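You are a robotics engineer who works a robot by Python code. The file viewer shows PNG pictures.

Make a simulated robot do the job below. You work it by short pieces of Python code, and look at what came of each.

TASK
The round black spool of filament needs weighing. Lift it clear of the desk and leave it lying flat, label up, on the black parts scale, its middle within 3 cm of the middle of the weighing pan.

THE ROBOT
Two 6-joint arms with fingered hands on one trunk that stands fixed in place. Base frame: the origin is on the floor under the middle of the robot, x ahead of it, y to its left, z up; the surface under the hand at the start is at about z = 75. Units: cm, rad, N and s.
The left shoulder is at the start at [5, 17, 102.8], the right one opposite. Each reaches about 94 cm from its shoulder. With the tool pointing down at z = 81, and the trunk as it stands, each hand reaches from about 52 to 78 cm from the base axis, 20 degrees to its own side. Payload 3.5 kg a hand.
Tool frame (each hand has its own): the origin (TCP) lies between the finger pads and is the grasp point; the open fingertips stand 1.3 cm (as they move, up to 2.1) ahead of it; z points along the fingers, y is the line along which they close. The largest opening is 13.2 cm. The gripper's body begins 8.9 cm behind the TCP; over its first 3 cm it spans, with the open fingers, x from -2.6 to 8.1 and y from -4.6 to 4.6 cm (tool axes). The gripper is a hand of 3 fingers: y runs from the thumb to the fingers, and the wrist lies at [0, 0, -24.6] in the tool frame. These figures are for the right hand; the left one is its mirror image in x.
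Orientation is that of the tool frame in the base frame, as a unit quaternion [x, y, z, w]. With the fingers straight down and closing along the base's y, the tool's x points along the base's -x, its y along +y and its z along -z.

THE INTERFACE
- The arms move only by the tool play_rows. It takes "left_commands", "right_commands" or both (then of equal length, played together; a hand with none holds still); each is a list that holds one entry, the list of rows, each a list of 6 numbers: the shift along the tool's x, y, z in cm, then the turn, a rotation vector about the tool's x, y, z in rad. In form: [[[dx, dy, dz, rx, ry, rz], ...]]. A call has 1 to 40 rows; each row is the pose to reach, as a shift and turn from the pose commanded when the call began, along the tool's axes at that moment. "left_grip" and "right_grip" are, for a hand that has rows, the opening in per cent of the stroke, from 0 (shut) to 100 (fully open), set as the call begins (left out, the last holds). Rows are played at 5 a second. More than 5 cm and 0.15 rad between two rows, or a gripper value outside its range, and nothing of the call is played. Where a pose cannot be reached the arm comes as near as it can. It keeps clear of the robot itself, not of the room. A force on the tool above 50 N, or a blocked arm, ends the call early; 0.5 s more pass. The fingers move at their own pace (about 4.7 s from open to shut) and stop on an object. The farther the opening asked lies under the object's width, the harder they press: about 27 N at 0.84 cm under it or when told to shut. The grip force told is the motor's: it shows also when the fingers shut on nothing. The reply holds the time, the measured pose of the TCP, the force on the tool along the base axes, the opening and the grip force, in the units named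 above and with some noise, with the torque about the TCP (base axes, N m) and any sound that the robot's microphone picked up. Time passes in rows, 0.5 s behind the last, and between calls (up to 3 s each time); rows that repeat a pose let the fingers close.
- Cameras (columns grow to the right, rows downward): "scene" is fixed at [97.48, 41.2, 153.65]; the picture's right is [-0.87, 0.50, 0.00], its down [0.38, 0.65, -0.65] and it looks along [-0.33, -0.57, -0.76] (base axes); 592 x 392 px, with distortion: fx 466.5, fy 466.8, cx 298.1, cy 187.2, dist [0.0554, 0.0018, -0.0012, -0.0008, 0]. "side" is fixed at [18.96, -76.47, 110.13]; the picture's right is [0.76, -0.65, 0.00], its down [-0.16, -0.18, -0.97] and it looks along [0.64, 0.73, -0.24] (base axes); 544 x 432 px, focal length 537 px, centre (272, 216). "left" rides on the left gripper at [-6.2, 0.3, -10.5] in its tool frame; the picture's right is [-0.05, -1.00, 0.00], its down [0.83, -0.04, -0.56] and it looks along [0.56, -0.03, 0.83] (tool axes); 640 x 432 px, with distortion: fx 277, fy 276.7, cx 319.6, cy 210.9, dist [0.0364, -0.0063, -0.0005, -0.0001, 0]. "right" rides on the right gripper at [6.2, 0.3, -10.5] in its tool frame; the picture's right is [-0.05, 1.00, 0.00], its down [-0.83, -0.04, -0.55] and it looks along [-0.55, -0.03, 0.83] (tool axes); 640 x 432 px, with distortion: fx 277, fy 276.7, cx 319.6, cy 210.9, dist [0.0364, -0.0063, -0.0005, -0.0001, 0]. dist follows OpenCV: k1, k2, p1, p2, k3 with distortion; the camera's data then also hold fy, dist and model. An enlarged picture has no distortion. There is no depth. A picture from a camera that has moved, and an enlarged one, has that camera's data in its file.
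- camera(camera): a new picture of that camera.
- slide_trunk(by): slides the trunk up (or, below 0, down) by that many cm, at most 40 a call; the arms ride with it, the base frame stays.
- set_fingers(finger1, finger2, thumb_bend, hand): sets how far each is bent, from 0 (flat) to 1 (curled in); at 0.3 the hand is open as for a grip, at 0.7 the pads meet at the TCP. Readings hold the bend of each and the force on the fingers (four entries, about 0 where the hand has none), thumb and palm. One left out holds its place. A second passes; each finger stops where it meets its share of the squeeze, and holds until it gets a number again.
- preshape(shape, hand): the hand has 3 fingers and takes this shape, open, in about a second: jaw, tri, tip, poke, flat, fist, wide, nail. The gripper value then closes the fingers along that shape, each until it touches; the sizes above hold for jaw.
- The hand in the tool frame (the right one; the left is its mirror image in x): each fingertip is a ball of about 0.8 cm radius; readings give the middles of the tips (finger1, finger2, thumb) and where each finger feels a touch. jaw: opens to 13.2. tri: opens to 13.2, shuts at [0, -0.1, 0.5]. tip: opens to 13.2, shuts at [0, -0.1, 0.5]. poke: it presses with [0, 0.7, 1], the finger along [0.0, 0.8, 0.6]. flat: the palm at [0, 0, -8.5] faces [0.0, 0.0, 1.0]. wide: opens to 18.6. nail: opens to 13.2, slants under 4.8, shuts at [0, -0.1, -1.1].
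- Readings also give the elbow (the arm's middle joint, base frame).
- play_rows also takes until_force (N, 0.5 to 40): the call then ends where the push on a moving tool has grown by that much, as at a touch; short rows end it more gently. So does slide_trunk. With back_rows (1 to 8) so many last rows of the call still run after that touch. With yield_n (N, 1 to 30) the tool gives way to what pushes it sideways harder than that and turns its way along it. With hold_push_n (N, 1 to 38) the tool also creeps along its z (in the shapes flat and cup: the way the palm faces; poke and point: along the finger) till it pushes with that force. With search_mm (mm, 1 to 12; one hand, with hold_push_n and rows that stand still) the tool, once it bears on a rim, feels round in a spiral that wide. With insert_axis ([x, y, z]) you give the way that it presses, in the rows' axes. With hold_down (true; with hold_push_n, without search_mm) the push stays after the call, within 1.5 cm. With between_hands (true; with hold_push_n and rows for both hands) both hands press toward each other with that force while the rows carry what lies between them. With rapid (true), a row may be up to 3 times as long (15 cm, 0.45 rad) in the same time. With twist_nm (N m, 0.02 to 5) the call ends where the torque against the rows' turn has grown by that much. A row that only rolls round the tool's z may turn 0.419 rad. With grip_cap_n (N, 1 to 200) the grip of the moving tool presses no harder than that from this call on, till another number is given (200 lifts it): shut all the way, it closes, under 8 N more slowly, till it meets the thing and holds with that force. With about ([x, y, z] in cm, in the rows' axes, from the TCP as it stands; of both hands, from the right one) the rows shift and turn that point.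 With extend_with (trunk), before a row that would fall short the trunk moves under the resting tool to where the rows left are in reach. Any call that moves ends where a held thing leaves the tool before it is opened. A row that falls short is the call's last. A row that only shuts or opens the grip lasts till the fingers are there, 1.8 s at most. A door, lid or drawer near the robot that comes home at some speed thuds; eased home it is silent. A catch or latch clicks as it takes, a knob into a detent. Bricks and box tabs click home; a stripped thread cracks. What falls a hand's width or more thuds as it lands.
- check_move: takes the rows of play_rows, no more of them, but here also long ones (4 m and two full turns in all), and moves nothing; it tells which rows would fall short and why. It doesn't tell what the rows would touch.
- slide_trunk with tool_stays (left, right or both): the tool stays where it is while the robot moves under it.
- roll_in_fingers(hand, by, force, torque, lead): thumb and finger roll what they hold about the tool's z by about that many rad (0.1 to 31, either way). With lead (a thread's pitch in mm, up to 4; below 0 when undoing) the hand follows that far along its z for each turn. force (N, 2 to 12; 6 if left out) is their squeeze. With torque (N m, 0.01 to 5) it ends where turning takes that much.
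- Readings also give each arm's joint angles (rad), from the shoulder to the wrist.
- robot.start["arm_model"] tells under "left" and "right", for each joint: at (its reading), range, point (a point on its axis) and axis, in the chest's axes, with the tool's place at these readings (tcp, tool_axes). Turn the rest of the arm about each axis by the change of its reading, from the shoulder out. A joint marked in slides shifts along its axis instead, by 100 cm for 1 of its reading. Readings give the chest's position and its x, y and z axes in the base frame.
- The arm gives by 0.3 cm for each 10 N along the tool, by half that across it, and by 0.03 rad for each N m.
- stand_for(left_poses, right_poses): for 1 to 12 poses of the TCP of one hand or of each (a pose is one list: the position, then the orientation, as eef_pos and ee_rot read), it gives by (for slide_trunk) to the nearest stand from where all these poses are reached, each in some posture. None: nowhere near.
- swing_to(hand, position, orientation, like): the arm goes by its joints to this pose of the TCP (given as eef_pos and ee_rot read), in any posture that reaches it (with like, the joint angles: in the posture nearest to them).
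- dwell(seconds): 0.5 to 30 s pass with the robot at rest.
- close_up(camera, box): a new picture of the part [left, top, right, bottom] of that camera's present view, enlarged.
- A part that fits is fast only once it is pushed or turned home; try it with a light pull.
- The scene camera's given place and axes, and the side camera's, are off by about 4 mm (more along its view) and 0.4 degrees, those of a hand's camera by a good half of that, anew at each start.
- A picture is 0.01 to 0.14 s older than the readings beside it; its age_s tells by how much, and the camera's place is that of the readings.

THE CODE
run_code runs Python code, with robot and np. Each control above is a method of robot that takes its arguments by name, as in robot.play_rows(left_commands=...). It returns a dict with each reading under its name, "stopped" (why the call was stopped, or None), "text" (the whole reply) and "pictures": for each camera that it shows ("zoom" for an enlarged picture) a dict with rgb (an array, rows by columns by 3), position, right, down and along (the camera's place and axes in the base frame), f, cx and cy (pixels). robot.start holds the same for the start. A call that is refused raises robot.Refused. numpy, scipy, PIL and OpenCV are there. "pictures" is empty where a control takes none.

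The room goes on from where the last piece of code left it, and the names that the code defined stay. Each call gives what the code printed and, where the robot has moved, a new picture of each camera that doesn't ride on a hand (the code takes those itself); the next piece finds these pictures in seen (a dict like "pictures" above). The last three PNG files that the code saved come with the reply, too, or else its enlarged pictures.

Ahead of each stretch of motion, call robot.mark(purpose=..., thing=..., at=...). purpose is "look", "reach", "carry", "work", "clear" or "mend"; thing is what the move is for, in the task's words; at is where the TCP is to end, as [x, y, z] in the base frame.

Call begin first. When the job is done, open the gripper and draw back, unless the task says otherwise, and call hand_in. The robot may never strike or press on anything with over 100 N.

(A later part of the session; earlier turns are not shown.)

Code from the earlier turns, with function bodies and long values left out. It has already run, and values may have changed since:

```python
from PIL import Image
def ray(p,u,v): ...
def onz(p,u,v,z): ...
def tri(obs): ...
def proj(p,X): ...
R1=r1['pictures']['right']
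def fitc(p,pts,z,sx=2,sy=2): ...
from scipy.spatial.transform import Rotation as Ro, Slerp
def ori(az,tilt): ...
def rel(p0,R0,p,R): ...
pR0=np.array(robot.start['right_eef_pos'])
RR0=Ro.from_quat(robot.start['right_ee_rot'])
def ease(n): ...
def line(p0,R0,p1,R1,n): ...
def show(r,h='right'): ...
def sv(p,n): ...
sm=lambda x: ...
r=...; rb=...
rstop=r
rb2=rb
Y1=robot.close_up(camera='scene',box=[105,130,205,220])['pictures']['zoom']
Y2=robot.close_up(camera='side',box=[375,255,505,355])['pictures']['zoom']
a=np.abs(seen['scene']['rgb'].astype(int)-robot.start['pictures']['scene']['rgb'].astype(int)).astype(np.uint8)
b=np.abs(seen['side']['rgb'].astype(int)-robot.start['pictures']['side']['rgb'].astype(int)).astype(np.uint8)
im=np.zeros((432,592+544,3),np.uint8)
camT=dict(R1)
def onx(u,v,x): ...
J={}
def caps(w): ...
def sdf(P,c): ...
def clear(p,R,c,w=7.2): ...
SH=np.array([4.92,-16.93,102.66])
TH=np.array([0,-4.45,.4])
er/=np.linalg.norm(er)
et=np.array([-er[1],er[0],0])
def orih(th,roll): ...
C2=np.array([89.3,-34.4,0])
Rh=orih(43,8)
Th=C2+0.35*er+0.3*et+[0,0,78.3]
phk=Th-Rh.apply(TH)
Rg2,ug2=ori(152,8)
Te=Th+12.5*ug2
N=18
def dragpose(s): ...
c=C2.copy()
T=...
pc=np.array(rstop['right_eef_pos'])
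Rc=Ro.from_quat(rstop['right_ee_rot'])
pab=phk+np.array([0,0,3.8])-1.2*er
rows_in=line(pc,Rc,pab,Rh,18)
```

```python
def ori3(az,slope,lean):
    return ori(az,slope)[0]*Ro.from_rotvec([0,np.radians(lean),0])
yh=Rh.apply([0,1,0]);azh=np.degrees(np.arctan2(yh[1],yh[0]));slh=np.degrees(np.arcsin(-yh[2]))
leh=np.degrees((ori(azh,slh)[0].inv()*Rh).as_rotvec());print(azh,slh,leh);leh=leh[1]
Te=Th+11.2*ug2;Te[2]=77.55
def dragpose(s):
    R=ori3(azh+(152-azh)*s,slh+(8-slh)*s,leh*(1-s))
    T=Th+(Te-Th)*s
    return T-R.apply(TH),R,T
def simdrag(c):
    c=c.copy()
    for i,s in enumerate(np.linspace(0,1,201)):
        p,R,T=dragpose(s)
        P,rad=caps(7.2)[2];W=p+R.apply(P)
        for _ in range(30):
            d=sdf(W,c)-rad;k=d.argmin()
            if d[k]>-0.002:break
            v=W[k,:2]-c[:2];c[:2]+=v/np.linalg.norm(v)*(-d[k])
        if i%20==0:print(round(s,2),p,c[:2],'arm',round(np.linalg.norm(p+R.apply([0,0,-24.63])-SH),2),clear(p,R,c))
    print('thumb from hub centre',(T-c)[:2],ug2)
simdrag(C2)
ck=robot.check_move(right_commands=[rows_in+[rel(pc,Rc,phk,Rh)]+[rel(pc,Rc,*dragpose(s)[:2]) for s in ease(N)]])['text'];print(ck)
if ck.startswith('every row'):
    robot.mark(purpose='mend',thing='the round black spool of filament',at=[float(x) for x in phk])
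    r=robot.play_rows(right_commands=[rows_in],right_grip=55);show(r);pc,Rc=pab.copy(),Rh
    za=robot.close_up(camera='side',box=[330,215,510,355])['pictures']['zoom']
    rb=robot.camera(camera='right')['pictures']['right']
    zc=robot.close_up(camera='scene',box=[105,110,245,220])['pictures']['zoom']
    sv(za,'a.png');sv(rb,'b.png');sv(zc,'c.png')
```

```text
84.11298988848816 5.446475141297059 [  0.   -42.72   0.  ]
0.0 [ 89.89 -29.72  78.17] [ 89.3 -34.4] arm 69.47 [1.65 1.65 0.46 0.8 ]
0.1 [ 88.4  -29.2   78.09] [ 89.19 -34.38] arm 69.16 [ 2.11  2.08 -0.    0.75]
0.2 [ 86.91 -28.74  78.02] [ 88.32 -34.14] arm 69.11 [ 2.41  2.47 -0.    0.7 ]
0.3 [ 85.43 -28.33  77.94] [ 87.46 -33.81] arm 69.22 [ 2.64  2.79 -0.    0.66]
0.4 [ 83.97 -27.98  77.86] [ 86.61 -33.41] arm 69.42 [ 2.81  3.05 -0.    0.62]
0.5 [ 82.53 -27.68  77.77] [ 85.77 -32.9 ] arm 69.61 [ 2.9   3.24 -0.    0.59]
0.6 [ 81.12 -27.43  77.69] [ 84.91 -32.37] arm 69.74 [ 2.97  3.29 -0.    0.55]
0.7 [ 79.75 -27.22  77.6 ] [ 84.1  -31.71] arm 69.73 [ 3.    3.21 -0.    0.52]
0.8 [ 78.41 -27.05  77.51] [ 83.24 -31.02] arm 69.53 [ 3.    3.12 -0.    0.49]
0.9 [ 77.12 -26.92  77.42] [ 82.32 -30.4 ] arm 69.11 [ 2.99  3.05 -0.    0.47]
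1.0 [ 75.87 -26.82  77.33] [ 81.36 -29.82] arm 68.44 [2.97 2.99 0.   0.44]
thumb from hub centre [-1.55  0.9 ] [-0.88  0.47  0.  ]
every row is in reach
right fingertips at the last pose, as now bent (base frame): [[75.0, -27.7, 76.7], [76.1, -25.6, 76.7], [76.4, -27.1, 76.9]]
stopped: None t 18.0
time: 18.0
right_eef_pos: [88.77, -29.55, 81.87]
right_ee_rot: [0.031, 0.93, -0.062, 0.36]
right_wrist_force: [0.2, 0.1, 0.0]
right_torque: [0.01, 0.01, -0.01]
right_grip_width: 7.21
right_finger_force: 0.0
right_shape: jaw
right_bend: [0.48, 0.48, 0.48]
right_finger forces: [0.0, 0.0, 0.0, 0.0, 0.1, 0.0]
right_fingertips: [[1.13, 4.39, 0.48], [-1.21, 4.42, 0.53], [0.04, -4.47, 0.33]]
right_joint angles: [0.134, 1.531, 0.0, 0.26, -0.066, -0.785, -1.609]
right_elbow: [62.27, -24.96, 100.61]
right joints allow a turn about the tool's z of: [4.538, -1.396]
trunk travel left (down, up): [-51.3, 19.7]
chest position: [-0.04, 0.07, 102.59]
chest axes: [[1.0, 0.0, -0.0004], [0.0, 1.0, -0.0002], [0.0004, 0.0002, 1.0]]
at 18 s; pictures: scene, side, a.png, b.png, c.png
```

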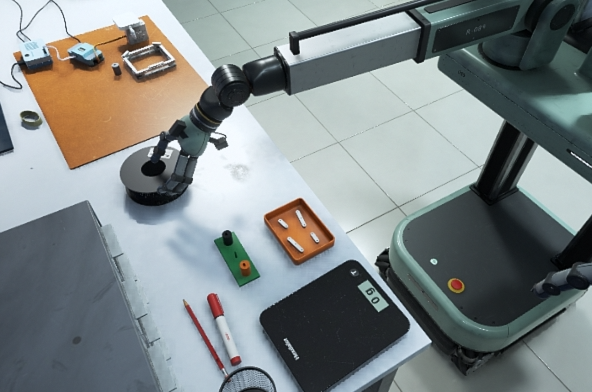

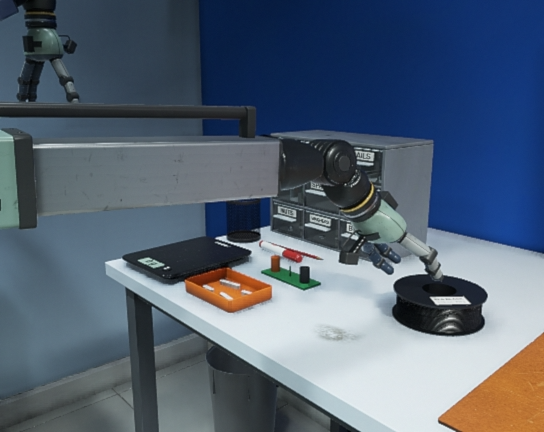

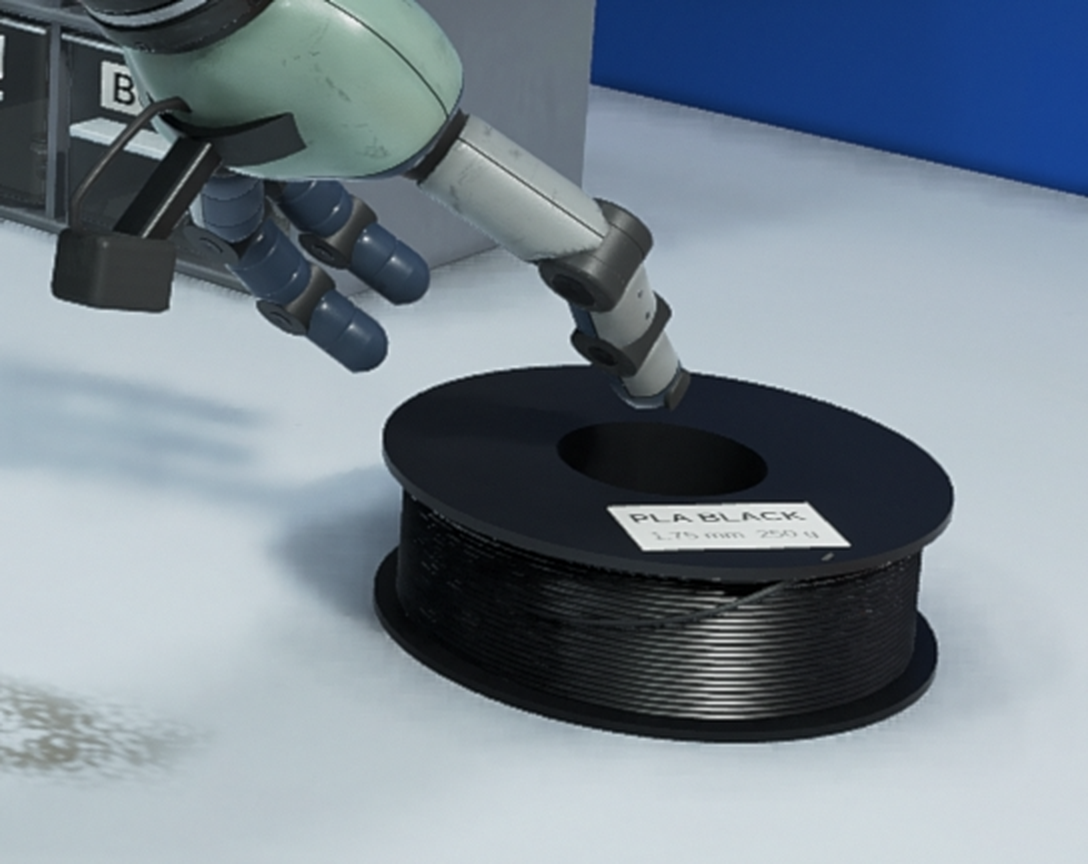

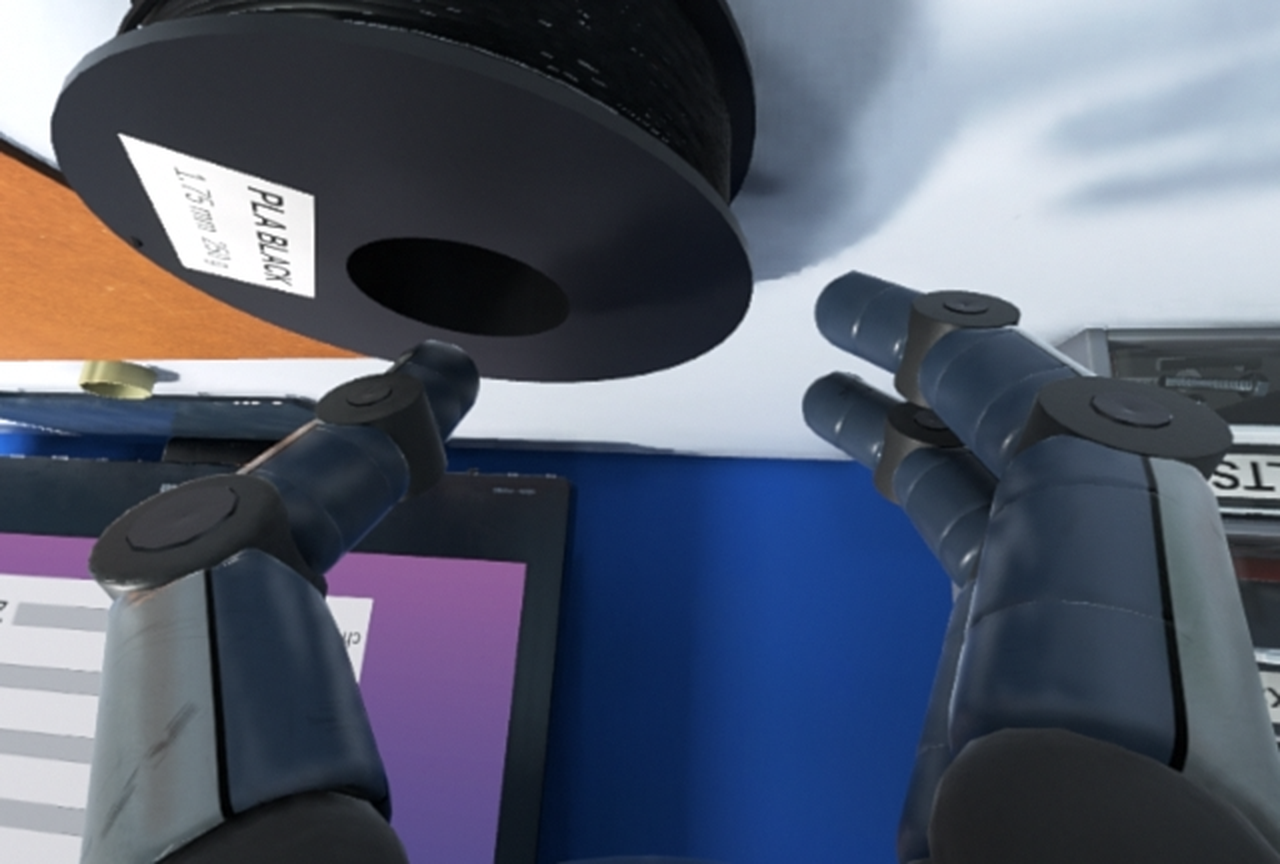

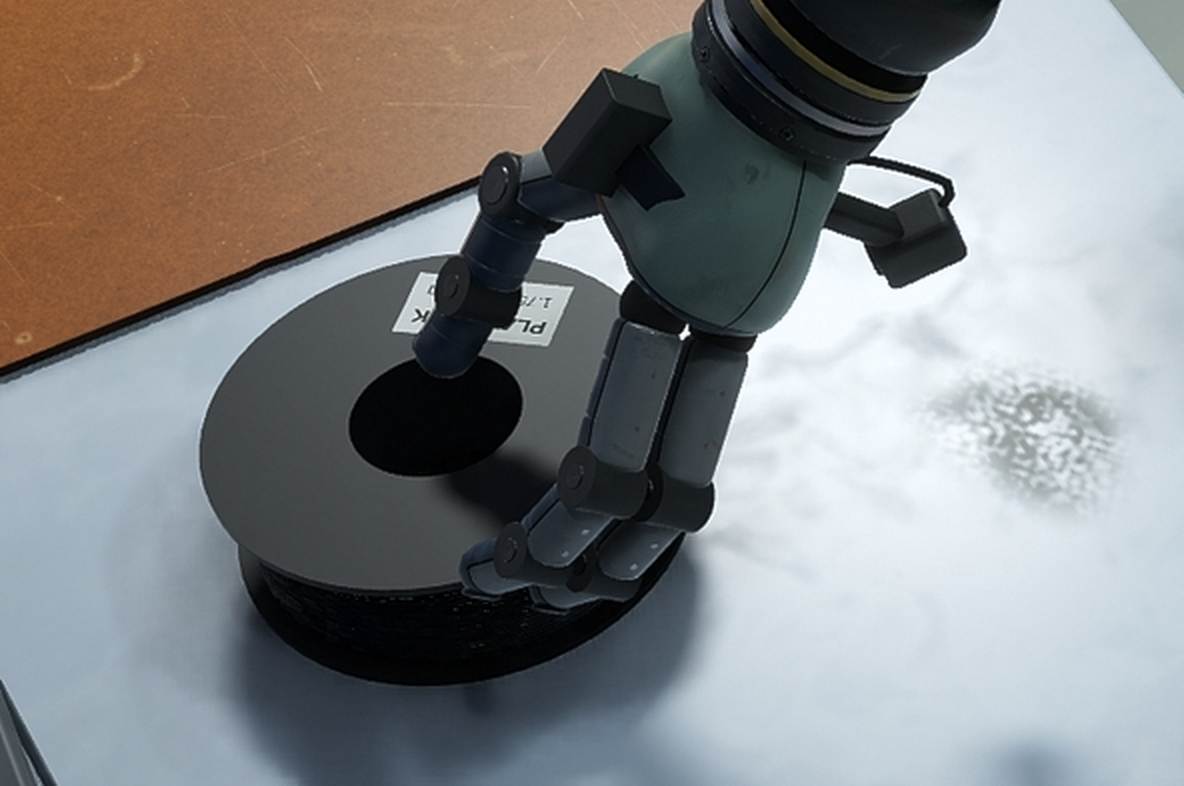

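```python
f=fitc(rb,[(347,266),(570,303),(420,237),(495,337)],79.4);print(f,fitc(rb,[(58,135),(750,285),(570,382),(200,290),(280,35)],79.4))
assert np.linalg.norm(f[0][:2]-C2[:2])<0.45
r=robot.play_rows(right_commands=[line(pc,Rc,phk,Rh,6)],until_force=8);show(r)
if r['stopped'] is None:
    pc,Rc=phk.copy(),Rh
    pe,Re,_=dragpose(1.0)
    robot.mark(purpose='mend',thing='the round black spool of filament',at=[float(x) for x in pe])
    r=robot.play_rows(right_commands=[[rel(pc,Rc,*dragpose(s)[:2]) for s in ease(N)]],right_grip=41,until_force=14);show(r)
    if r['stopped'] is None: pc,Rc=pe.copy(),Re
za=robot.close_up(camera='side',box=[290,215,470,355])['pictures']['zoom']
rb=robot.camera(camera='right')['pictures']['right']
zc=robot.close_up(camera='scene',box=[140,100,280,215])['pictures']['zoom']
sv(za,'a.png');sv(rb,'b.png');sv(zc,'c.png')
```

```text
(array([ 88.92, -33.84,   2.53]), np.float64(0.007340573225325997)) (array([ 88.86, -33.84,   6.75]), np.float64(0.03314546822940834))
Traceback (most recent call last):
  File "code15", line 2, in <module>
    assert np.linalg.norm(f[0][:2]-C2[:2])<0.45
           ^^^^^^^^^^^^^^^^^^^^^^^^^^^^^^^^^^^^
AssertionError
at 18 s; pictures: none, as the robot has not moved
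```

```python
from scipy.optimize import brentq
pts=[(58,135),(750,285),(570,382),(200,290),(280,35)]
zt=brentq(lambda z:fitc(rb,pts,z)[0][2]-7,78,80);f=fitc(rb,pts,zt);print(zt,f,fitc(rb,[(347,266),(570,303),(420,237),(495,337)],zt))
assert np.linalg.norm(f[0][:2]-C2[:2])<0.45
r=robot.play_rows(right_commands=[line(pc,Rc,phk,Rh,6)],until_force=8);show(r)
if r['stopped'] is None:
    pc,Rc=phk.copy(),Rh
    pe,Re,_=dragpose(1.0)
    robot.mark(purpose='mend',thing='the round black spool of filament',at=[float(x) for x in pe])
    r=robot.play_rows(right_commands=[[rel(pc,Rc,*dragpose(s)[:2]) for s in ease(N)]],right_grip=41,until_force=14);show(r)
    if r['stopped'] is None: pc,Rc=pe.copy(),Re
za=robot.close_up(camera='side',box=[290,215,470,355])['pictures']['zoom']
rb=robot.camera(camera='right')['pictures']['right']
zc=robot.close_up(camera='scene',box=[140,100,280,215])['pictures']['zoom']
sv(za,'a.png');sv(rb,'b.png');sv(zc,'c.png')
```

```text
79.18195631967127 (array([ 89.29, -34.08,   7.  ]), np.float64(0.03437877194452099)) (array([ 89.35, -34.07,   2.63]), np.float64(0.007613707257555724))
stopped: None t 20.2
time: 20.2
right_eef_pos: [89.92, -29.71, 77.99]
right_ee_rot: [0.032, 0.93, -0.063, 0.36]
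right_wrist_force: [-0.2, -0.5, -0.5]
right_torque: [0.01, 0.01, -0.02]
right_grip_width: 7.21
right_finger_force: 0.0
right_shape: jaw
right_bend: [0.48, 0.48, 0.48]
right_finger forces: [0.0, 0.0, 0.0, 0.0, 0.0, 0.1]
right_fingertips: [[1.13, 4.39, 0.48], [-1.21, 4.42, 0.53], [0.04, -4.47, 0.33]]
right_joint angles: [0.136, 1.477, 0.0, 0.274, -0.07, -0.731, -1.607]
right_elbow: [63.48, -25.16, 97.03]
right joints allow a turn about the tool's z of: [4.538, -1.396]
trunk travel left (down, up): [-51.3, 19.7]
chest position: [-0.04, 0.06, 102.59]
chest axes: [[1.0, 0.0, -0.0004], [0.0, 1.0, -0.0001], [0.0004, 0.0001, 1.0]]
stopped: None t 27.0
time: 27.0
right_eef_pos: [75.93, -26.9, 77.29]
right_ee_rot: [-0.515, 0.854, -0.06, 0.036]
right_wrist_force: [0.5, -0.6, 0.7]
right_torque: [-0.01, 0.0, -0.04]
right_grip_width: 5.45
right_finger_force: 0.1
right_shape: jaw
right_bend: [0.54, 0.54, 0.53]
right_finger forces: [0.0, 0.0, 0.1, 0.1, 0.7, 0.0]
right_fingertips: [[1.2, 3.47, 0.5], [-1.19, 3.53, 0.51], [0.04, -3.75, 0.4]]
right_touch: [-, -, [-0.2, -2.96, 0.35]]
right_joint angles: [0.122, 1.557, 0.0, 0.264, -0.049, -1.428, -2.773]
right_elbow: [62.91, -24.17, 102.0]
right joints allow a turn about the tool's z of: [5.76, -0.175]
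trunk travel left (down, up): [-51.3, 19.7]
chest position: [-0.04, 0.06, 102.59]
chest axes: [[1.0, 0.0, -0.0004], [0.0, 1.0, -0.0001], [0.0004, 0.0001, 1.0]]
at 27 s; pictures: scene, side, a.png, b.png, c.png
```

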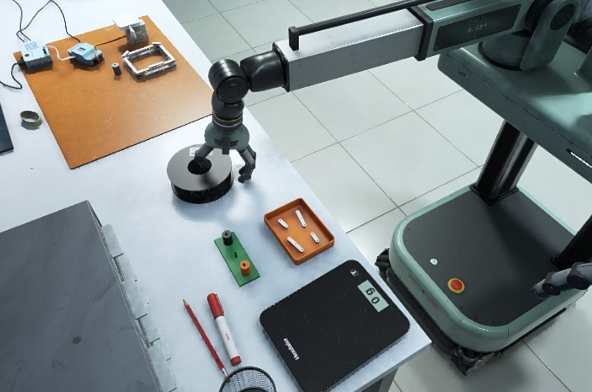

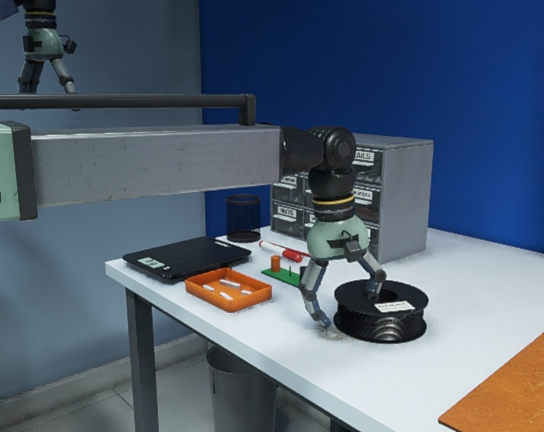

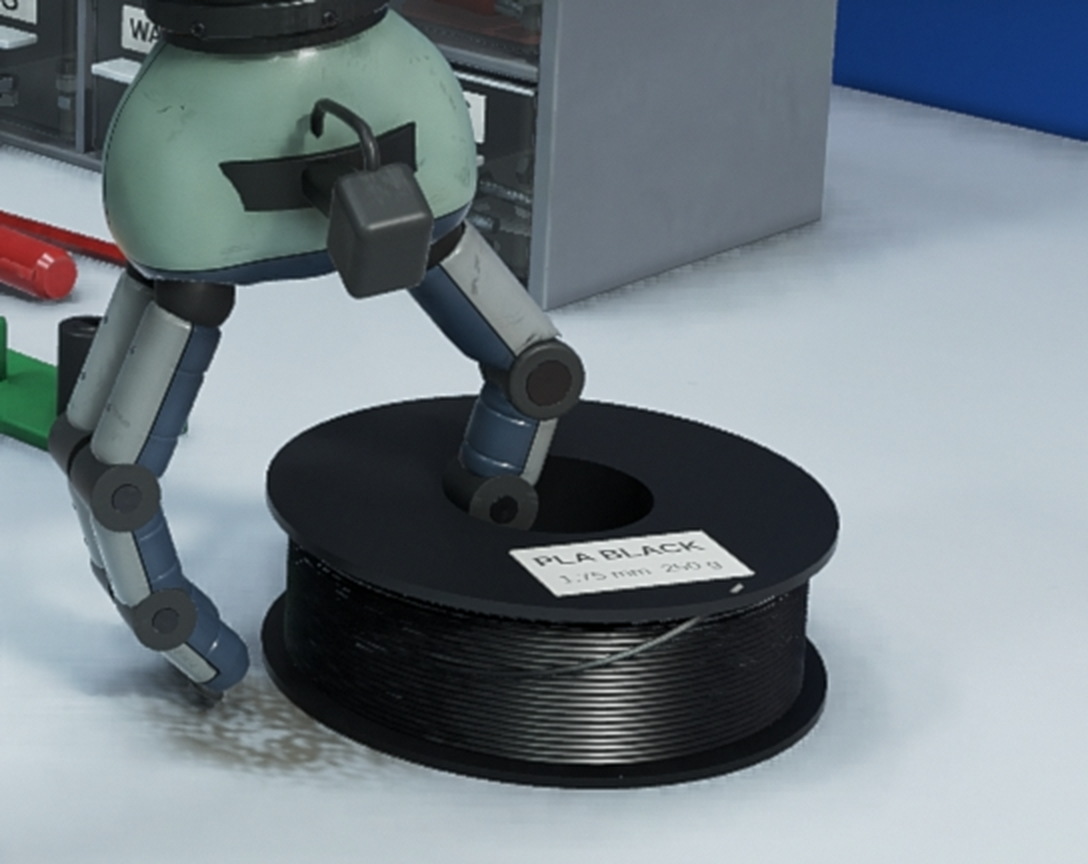

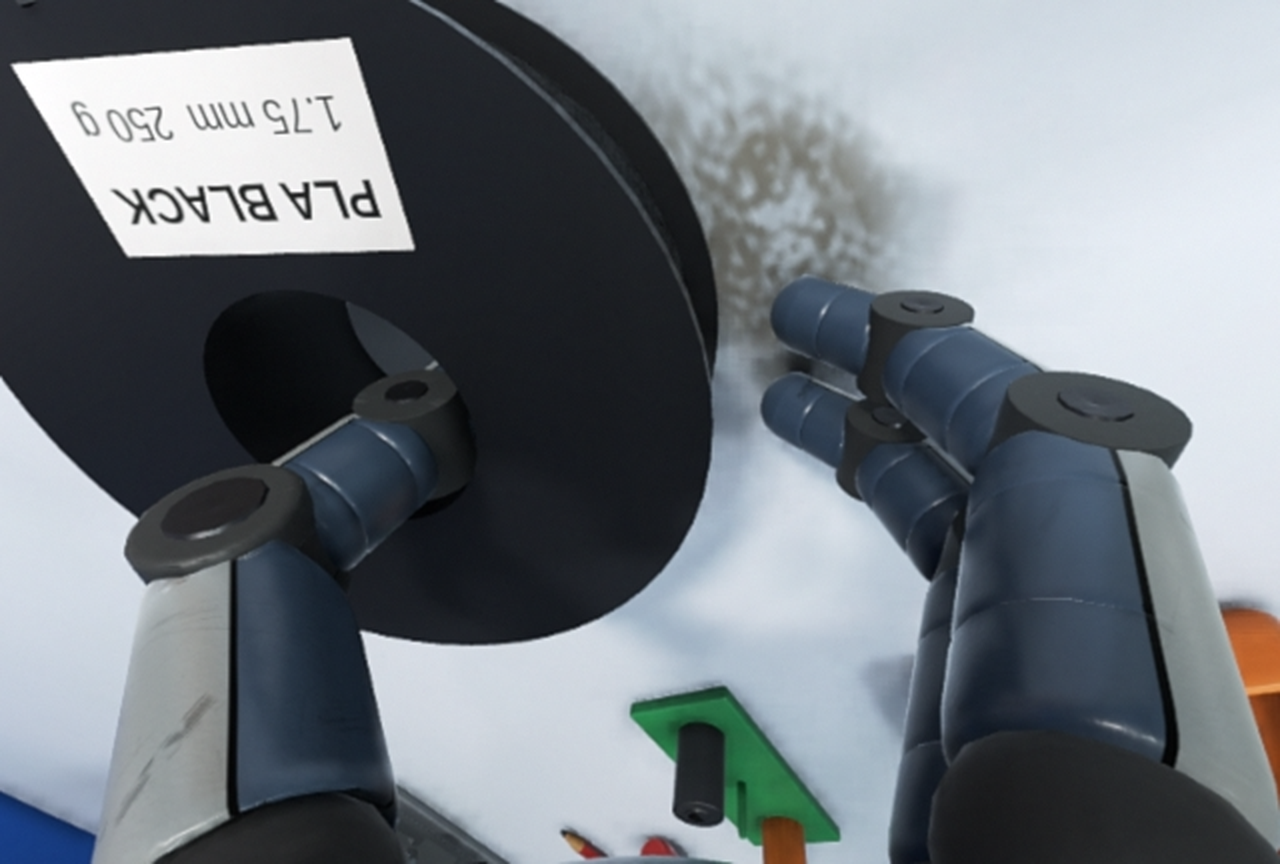

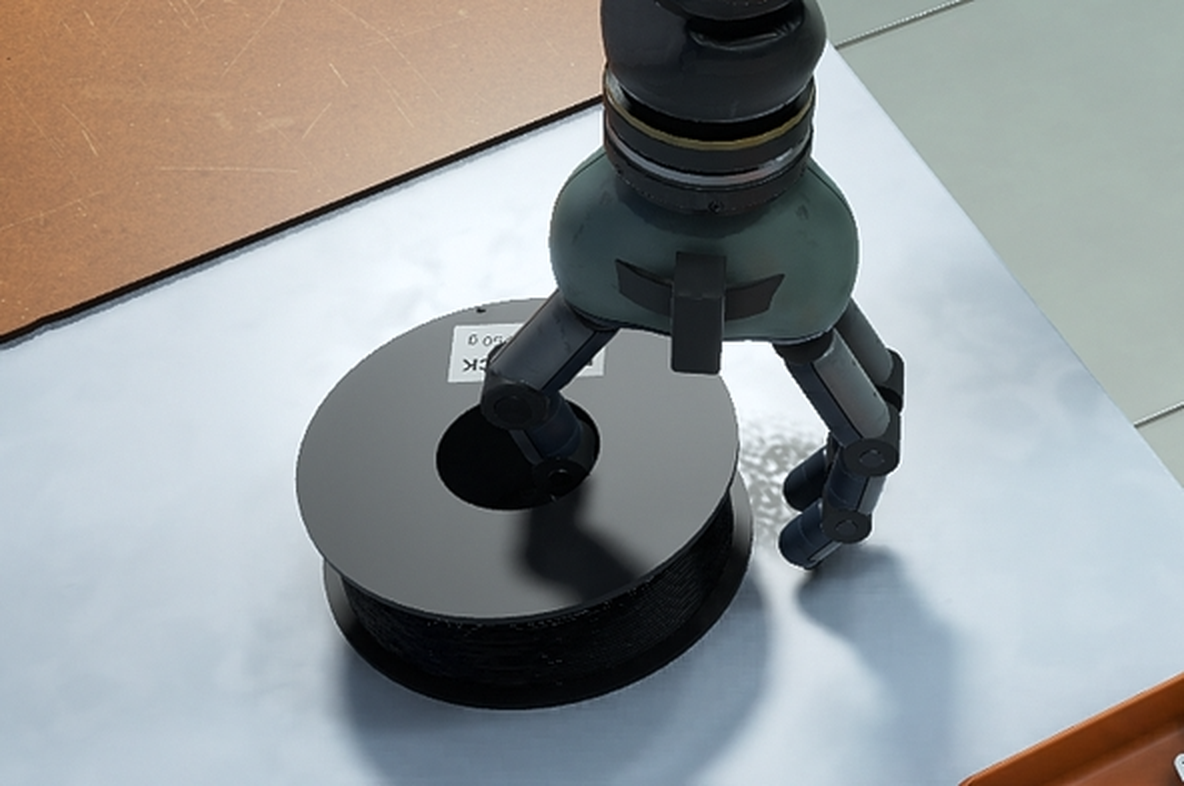

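```python
r=robot.play_rows(right_commands=[[[0]*6]],right_grip=22,grip_cap_n=200);show(r)
za=robot.close_up(camera='side',box=[290,215,470,355])['pictures']['zoom']
rb3=robot.camera(camera='right')['pictures']['right']
sv(za,'a.png');sv(rb3,'b.png')
Rp2,up2=ori(184,8);S=np.array([75.0,13.4,0])
pp=S+4.5*up2+[0,0,pc[2]+1.9];pl=pc+[0,0,6]+0.5*ug2
print(robot.check_move(right_commands=[[rel(pc,Rc,pl,Rc),rel(pc,Rc,[*pp[:2],pl[2]],Rp2),rel(pc,Rc,pp,Rp2)]])['text'])
print(np.linalg.norm(np.array([*pp[:2],pl[2]])+Rp2.apply([0,0,-24.63])-SH))
```

```text
stopped: None t 28.1
time: 28.1
right_eef_pos: [75.91, -26.89, 77.27]
right_ee_rot: [-0.514, 0.855, -0.057, 0.035]
right_wrist_force: [-0.6, 0.4, 0.6]
right_mean force: [0.59, -0.43, 0.01]
right_torque: [0.04, 0.14, 0.02]
right_grip_width: 3.84
right_finger_force: 27.0
right_shape: jaw
right_bend: [0.6, 0.61, 0.58]
right_finger forces: [12.5, 11.9, 0.0, 0.0, 23.2, 0.0]
right_fingertips: [[1.21, 2.53, 0.45], [-1.18, 2.43, 0.38], [0.02, -2.74, 0.26]]
right_touch: [[0.96, 2.07, 0.57], [-1.01, 1.92, 0.49], [-0.07, -2.11, 0.19]]
right_joint angles: [0.122, 1.557, 0.0, 0.265, -0.049, -1.431, -2.773]
right_elbow: [63.2, -23.79, 101.95]
right joints allow a turn about the tool's z of: [5.76, -0.175]
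trunk travel left (down, up): [-51.3, 19.7]
chest position: [-0.04, 0.06, 102.59]
chest axes: [[1.0, 0.0, -0.0004], [0.0, 1.0, -0.0001], [0.0004, 0.0001, 1.0]]
every row is in reach
right fingertips at the last pose, as now bent (base frame): [[68.2, 11.7, 78.5], [68.1, 14.1, 78.5], [73.2, 13.2, 79.3]]
69.11971893496121
at 28 s; pictures: scene, side, a.png, b.png
```

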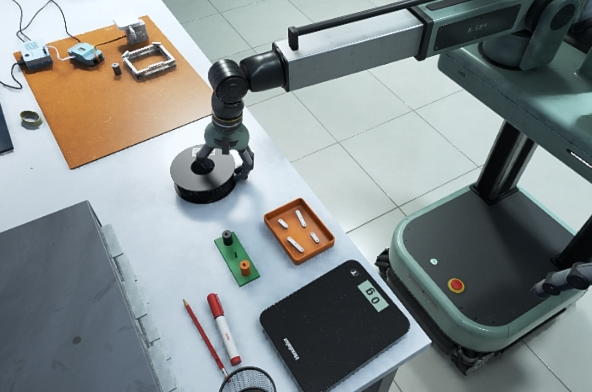

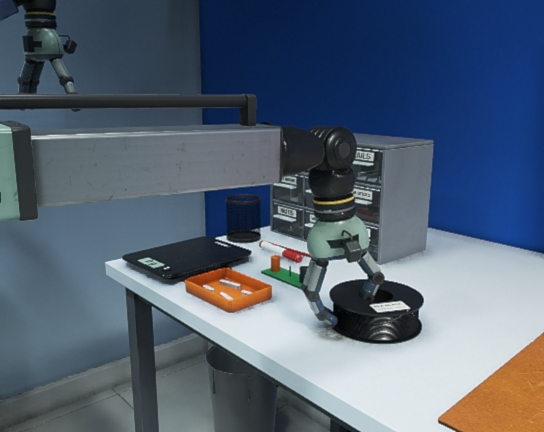

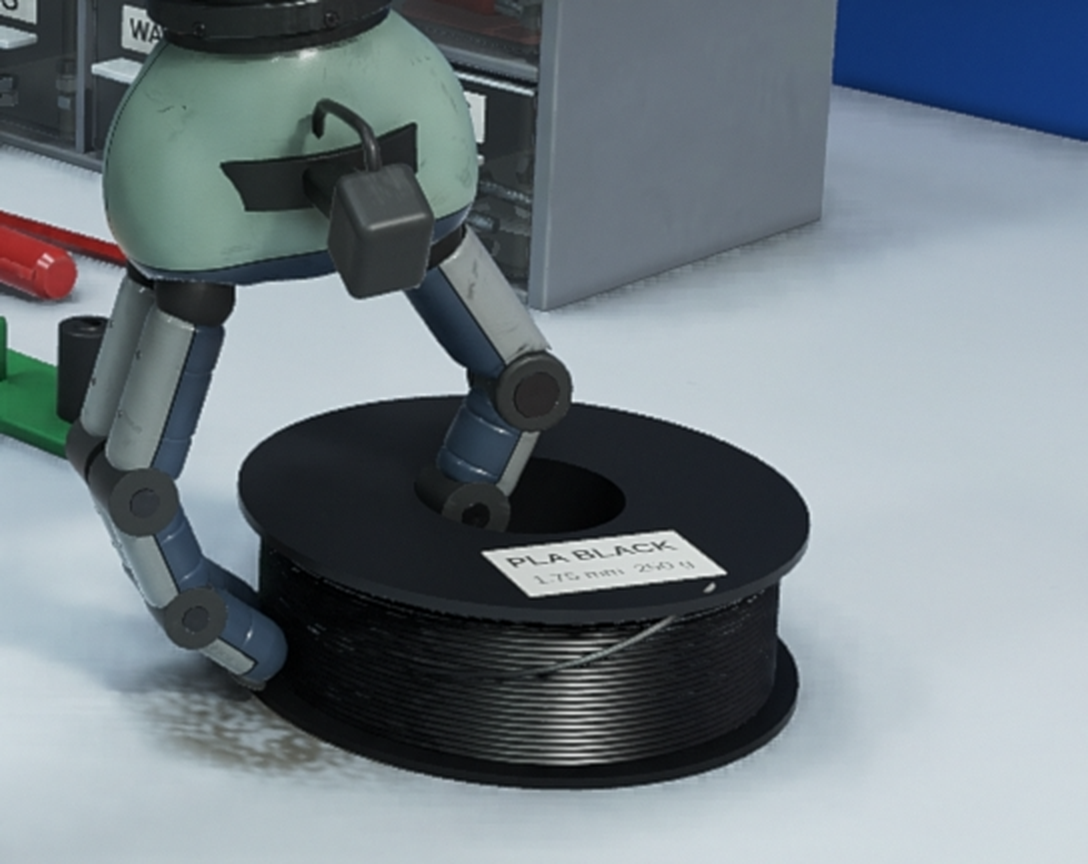

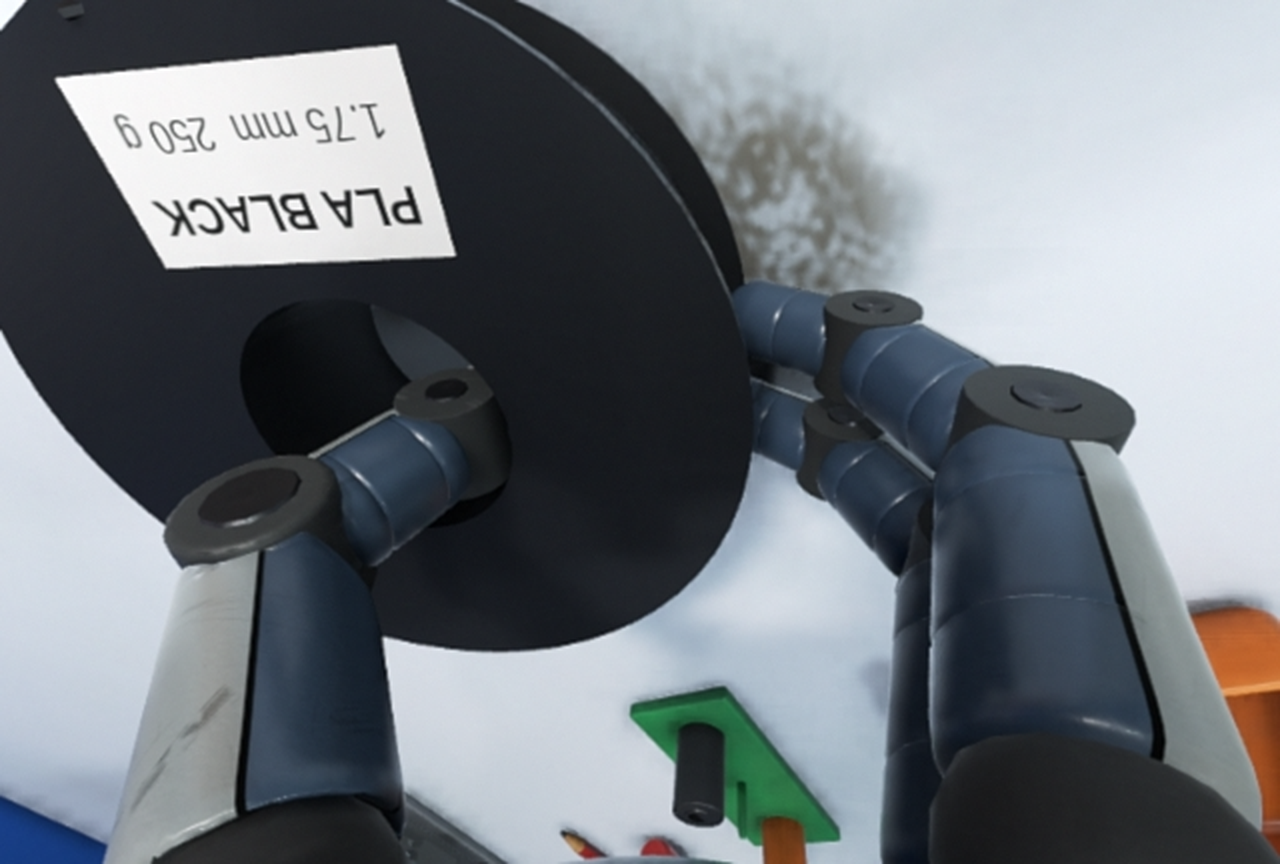

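```python
robot.mark(purpose='carry',thing='the round black spool of filament',at=[float(x) for x in pp])
rows=line(pc,Rc,pl,Rc,9)
r=robot.play_rows(right_commands=[rows+[rows[-1]]*6]);show(r)
if r['stopped'] is None: pc=pl.copy()
za=robot.close_up(camera='side',box=[280,190,470,355])['pictures']['zoom']
rb4=robot.camera(camera='right')['pictures']['right']
sv(za,'a.png');sv(rb4,'b.png')
```

```text
stopped: None t 31.2
time: 31.2
right_eef_pos: [75.59, -26.8, 83.26]
right_ee_rot: [-0.514, 0.855, -0.058, 0.036]
right_wrist_force: [0.1, -0.5, -3.4]
right_mean force: [0.06, 0.13, -3.1]
right_torque: [0.07, 0.16, 0.04]
right_grip_width: 3.7
right_finger_force: 26.8
right_shape: jaw
right_bend: [0.6, 0.61, 0.58]
right_finger forces: [12.5, 11.8, 0.0, 0.0, 23.5, 0.0]
right_fingertips: [[1.24, 2.45, 0.47], [-1.18, 2.32, 0.45], [0.02, -2.74, 0.26]]
right_touch: [[0.97, 1.99, 0.53], [-0.99, 1.92, 0.44], [-0.11, -2.17, 0.31]]
right_joint angles: [0.12, 1.644, 0.0, 0.262, -0.049, -1.517, -2.775]
right_elbow: [62.27, -23.61, 107.03]
right joints allow a turn about the tool's z of: [5.76, -0.175]
trunk travel left (down, up): [-51.3, 19.7]
chest position: [-0.02, 0.06, 102.59]
chest axes: [[1.0, 0.0, -0.0006], [0.0, 1.0, -0.0001], [0.0006, 0.0001, 1.0]]
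at 31 s; pictures: scene, side, a.png, b.png
```

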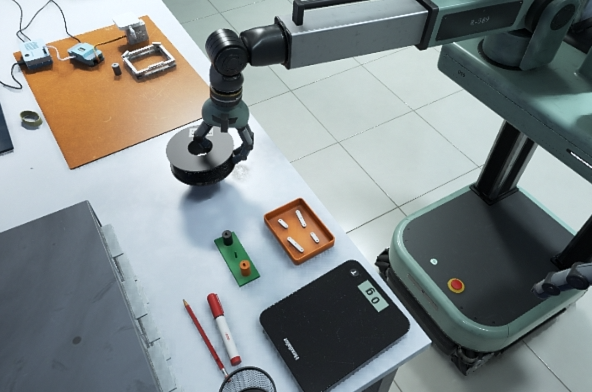

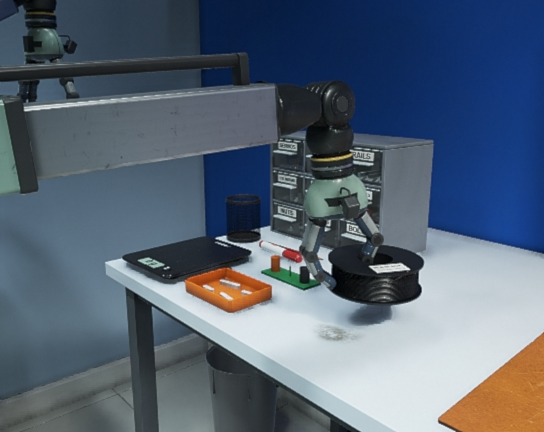

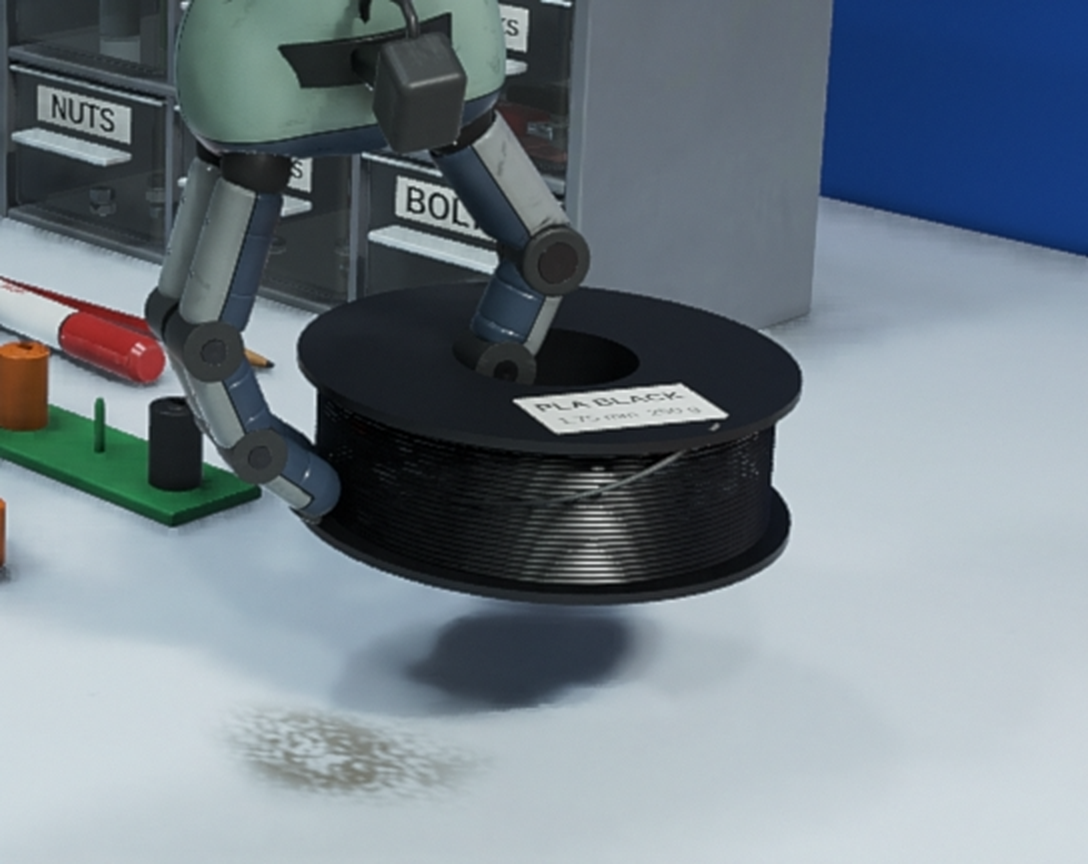

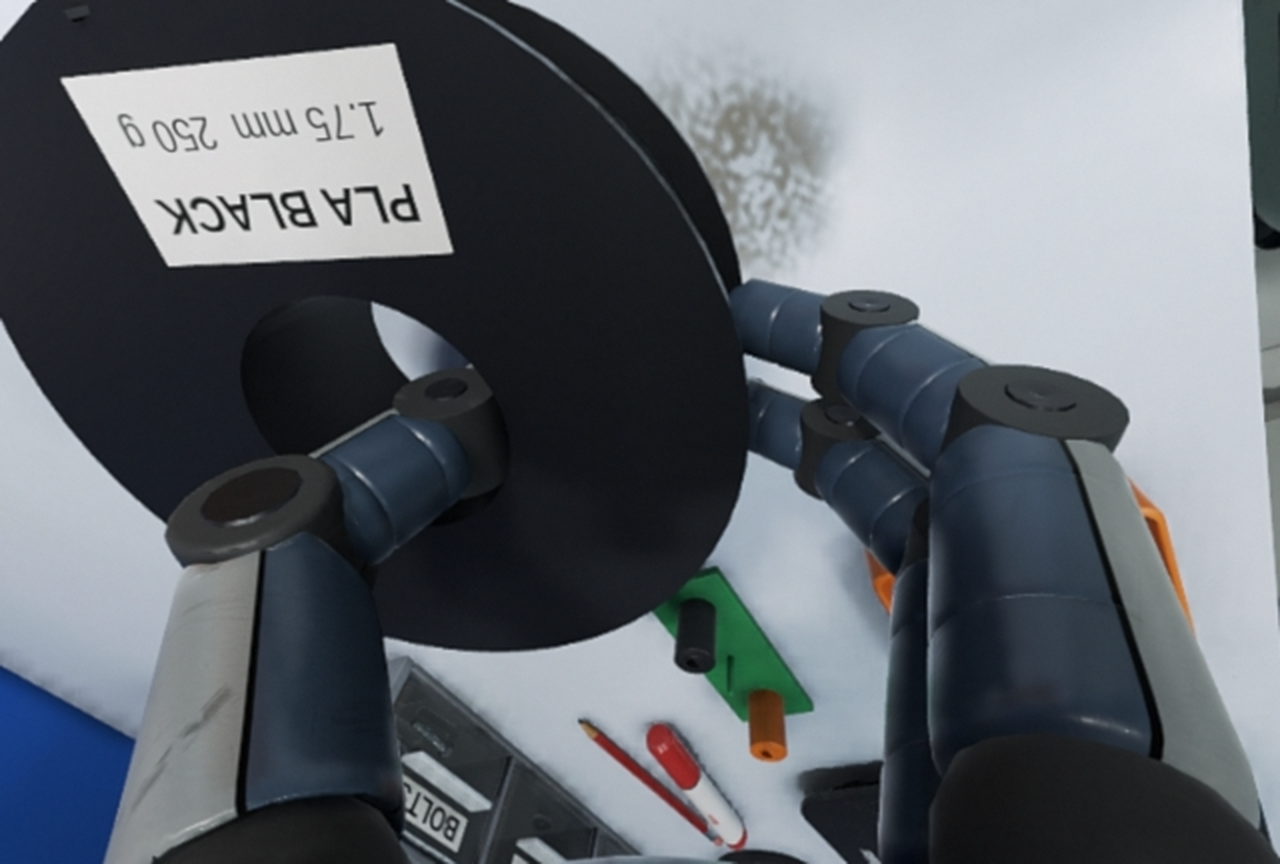

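```python
n=32
t=np.arange(1,n+1)/n
mj=lambda x:(lambda c:c**3*(10-15*c+6*c*c))(np.clip(x,0,1))
sh=mj(t/0.94);sz=sm((t-0.66)/0.34)
ph=pp+[0,0,1.3]
sl=Slerp([0,1],Ro.concatenate([Rc,Rp2]))
P=[np.array([*(pc[:2]+(ph[:2]-pc[:2])*a),pc[2]+(ph[2]-pc[2])*b]) for a,b in zip(sh,sz)]
rows=[rel(pc,Rc,p,sl(a)) for p,a in zip(P,sh)]
r=robot.play_rows(right_commands=[rows]);show(r)
if r['stopped'] is None: pc,Rc=ph.copy(),Rp2
za=robot.close_up(camera='side',box=[100,180,280,320])['pictures']['zoom']
rb=robot.camera(camera='right')['pictures']['right']
zc=robot.close_up(camera='scene',box=[245,245,425,392])['pictures']['zoom']
sv(za,'a.png');sv(rb,'b.png');sv(zc,'c.png')
```

```text
stopped: None t 37.8
time: 37.8
right_eef_pos: [70.52, 13.03, 80.52]
right_ee_rot: [0.728, -0.682, 0.046, -0.05]
right_wrist_force: [-0.5, 0.2, -3.0]
right_torque: [-0.03, 0.15, 0.02]
right_grip_width: 3.69
right_finger_force: 25.9
right_shape: jaw
right_bend: [0.6, 0.61, 0.58]
right_finger forces: [12.9, 11.2, 0.0, 0.1, 23.3, 0.0]
right_fingertips: [[1.16, 2.48, 0.44], [-1.19, 2.36, 0.43], [0.02, -2.74, 0.26]]
right_touch: [[0.99, 2.0, 0.52], [-0.91, 1.89, 0.52], [-0.06, -2.19, 0.26]]
right_joint angles: [-0.445, 1.604, 0.0, 0.271, -0.049, -1.477, -2.759]
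right_elbow: [58.37, 8.43, 104.53]
right joints allow a turn about the tool's z of: [5.76, -0.175]
trunk travel left (down, up): [-51.3, 19.7]
chest position: [0.02, 0.2, 102.67]
chest axes: [[1.0, 0.0, -0.0006], [0.0, 1.0, -0.0006], [0.0006, 0.0006, 1.0]]
at 38 s; pictures: scene, side, a.png, b.png, c.png
```

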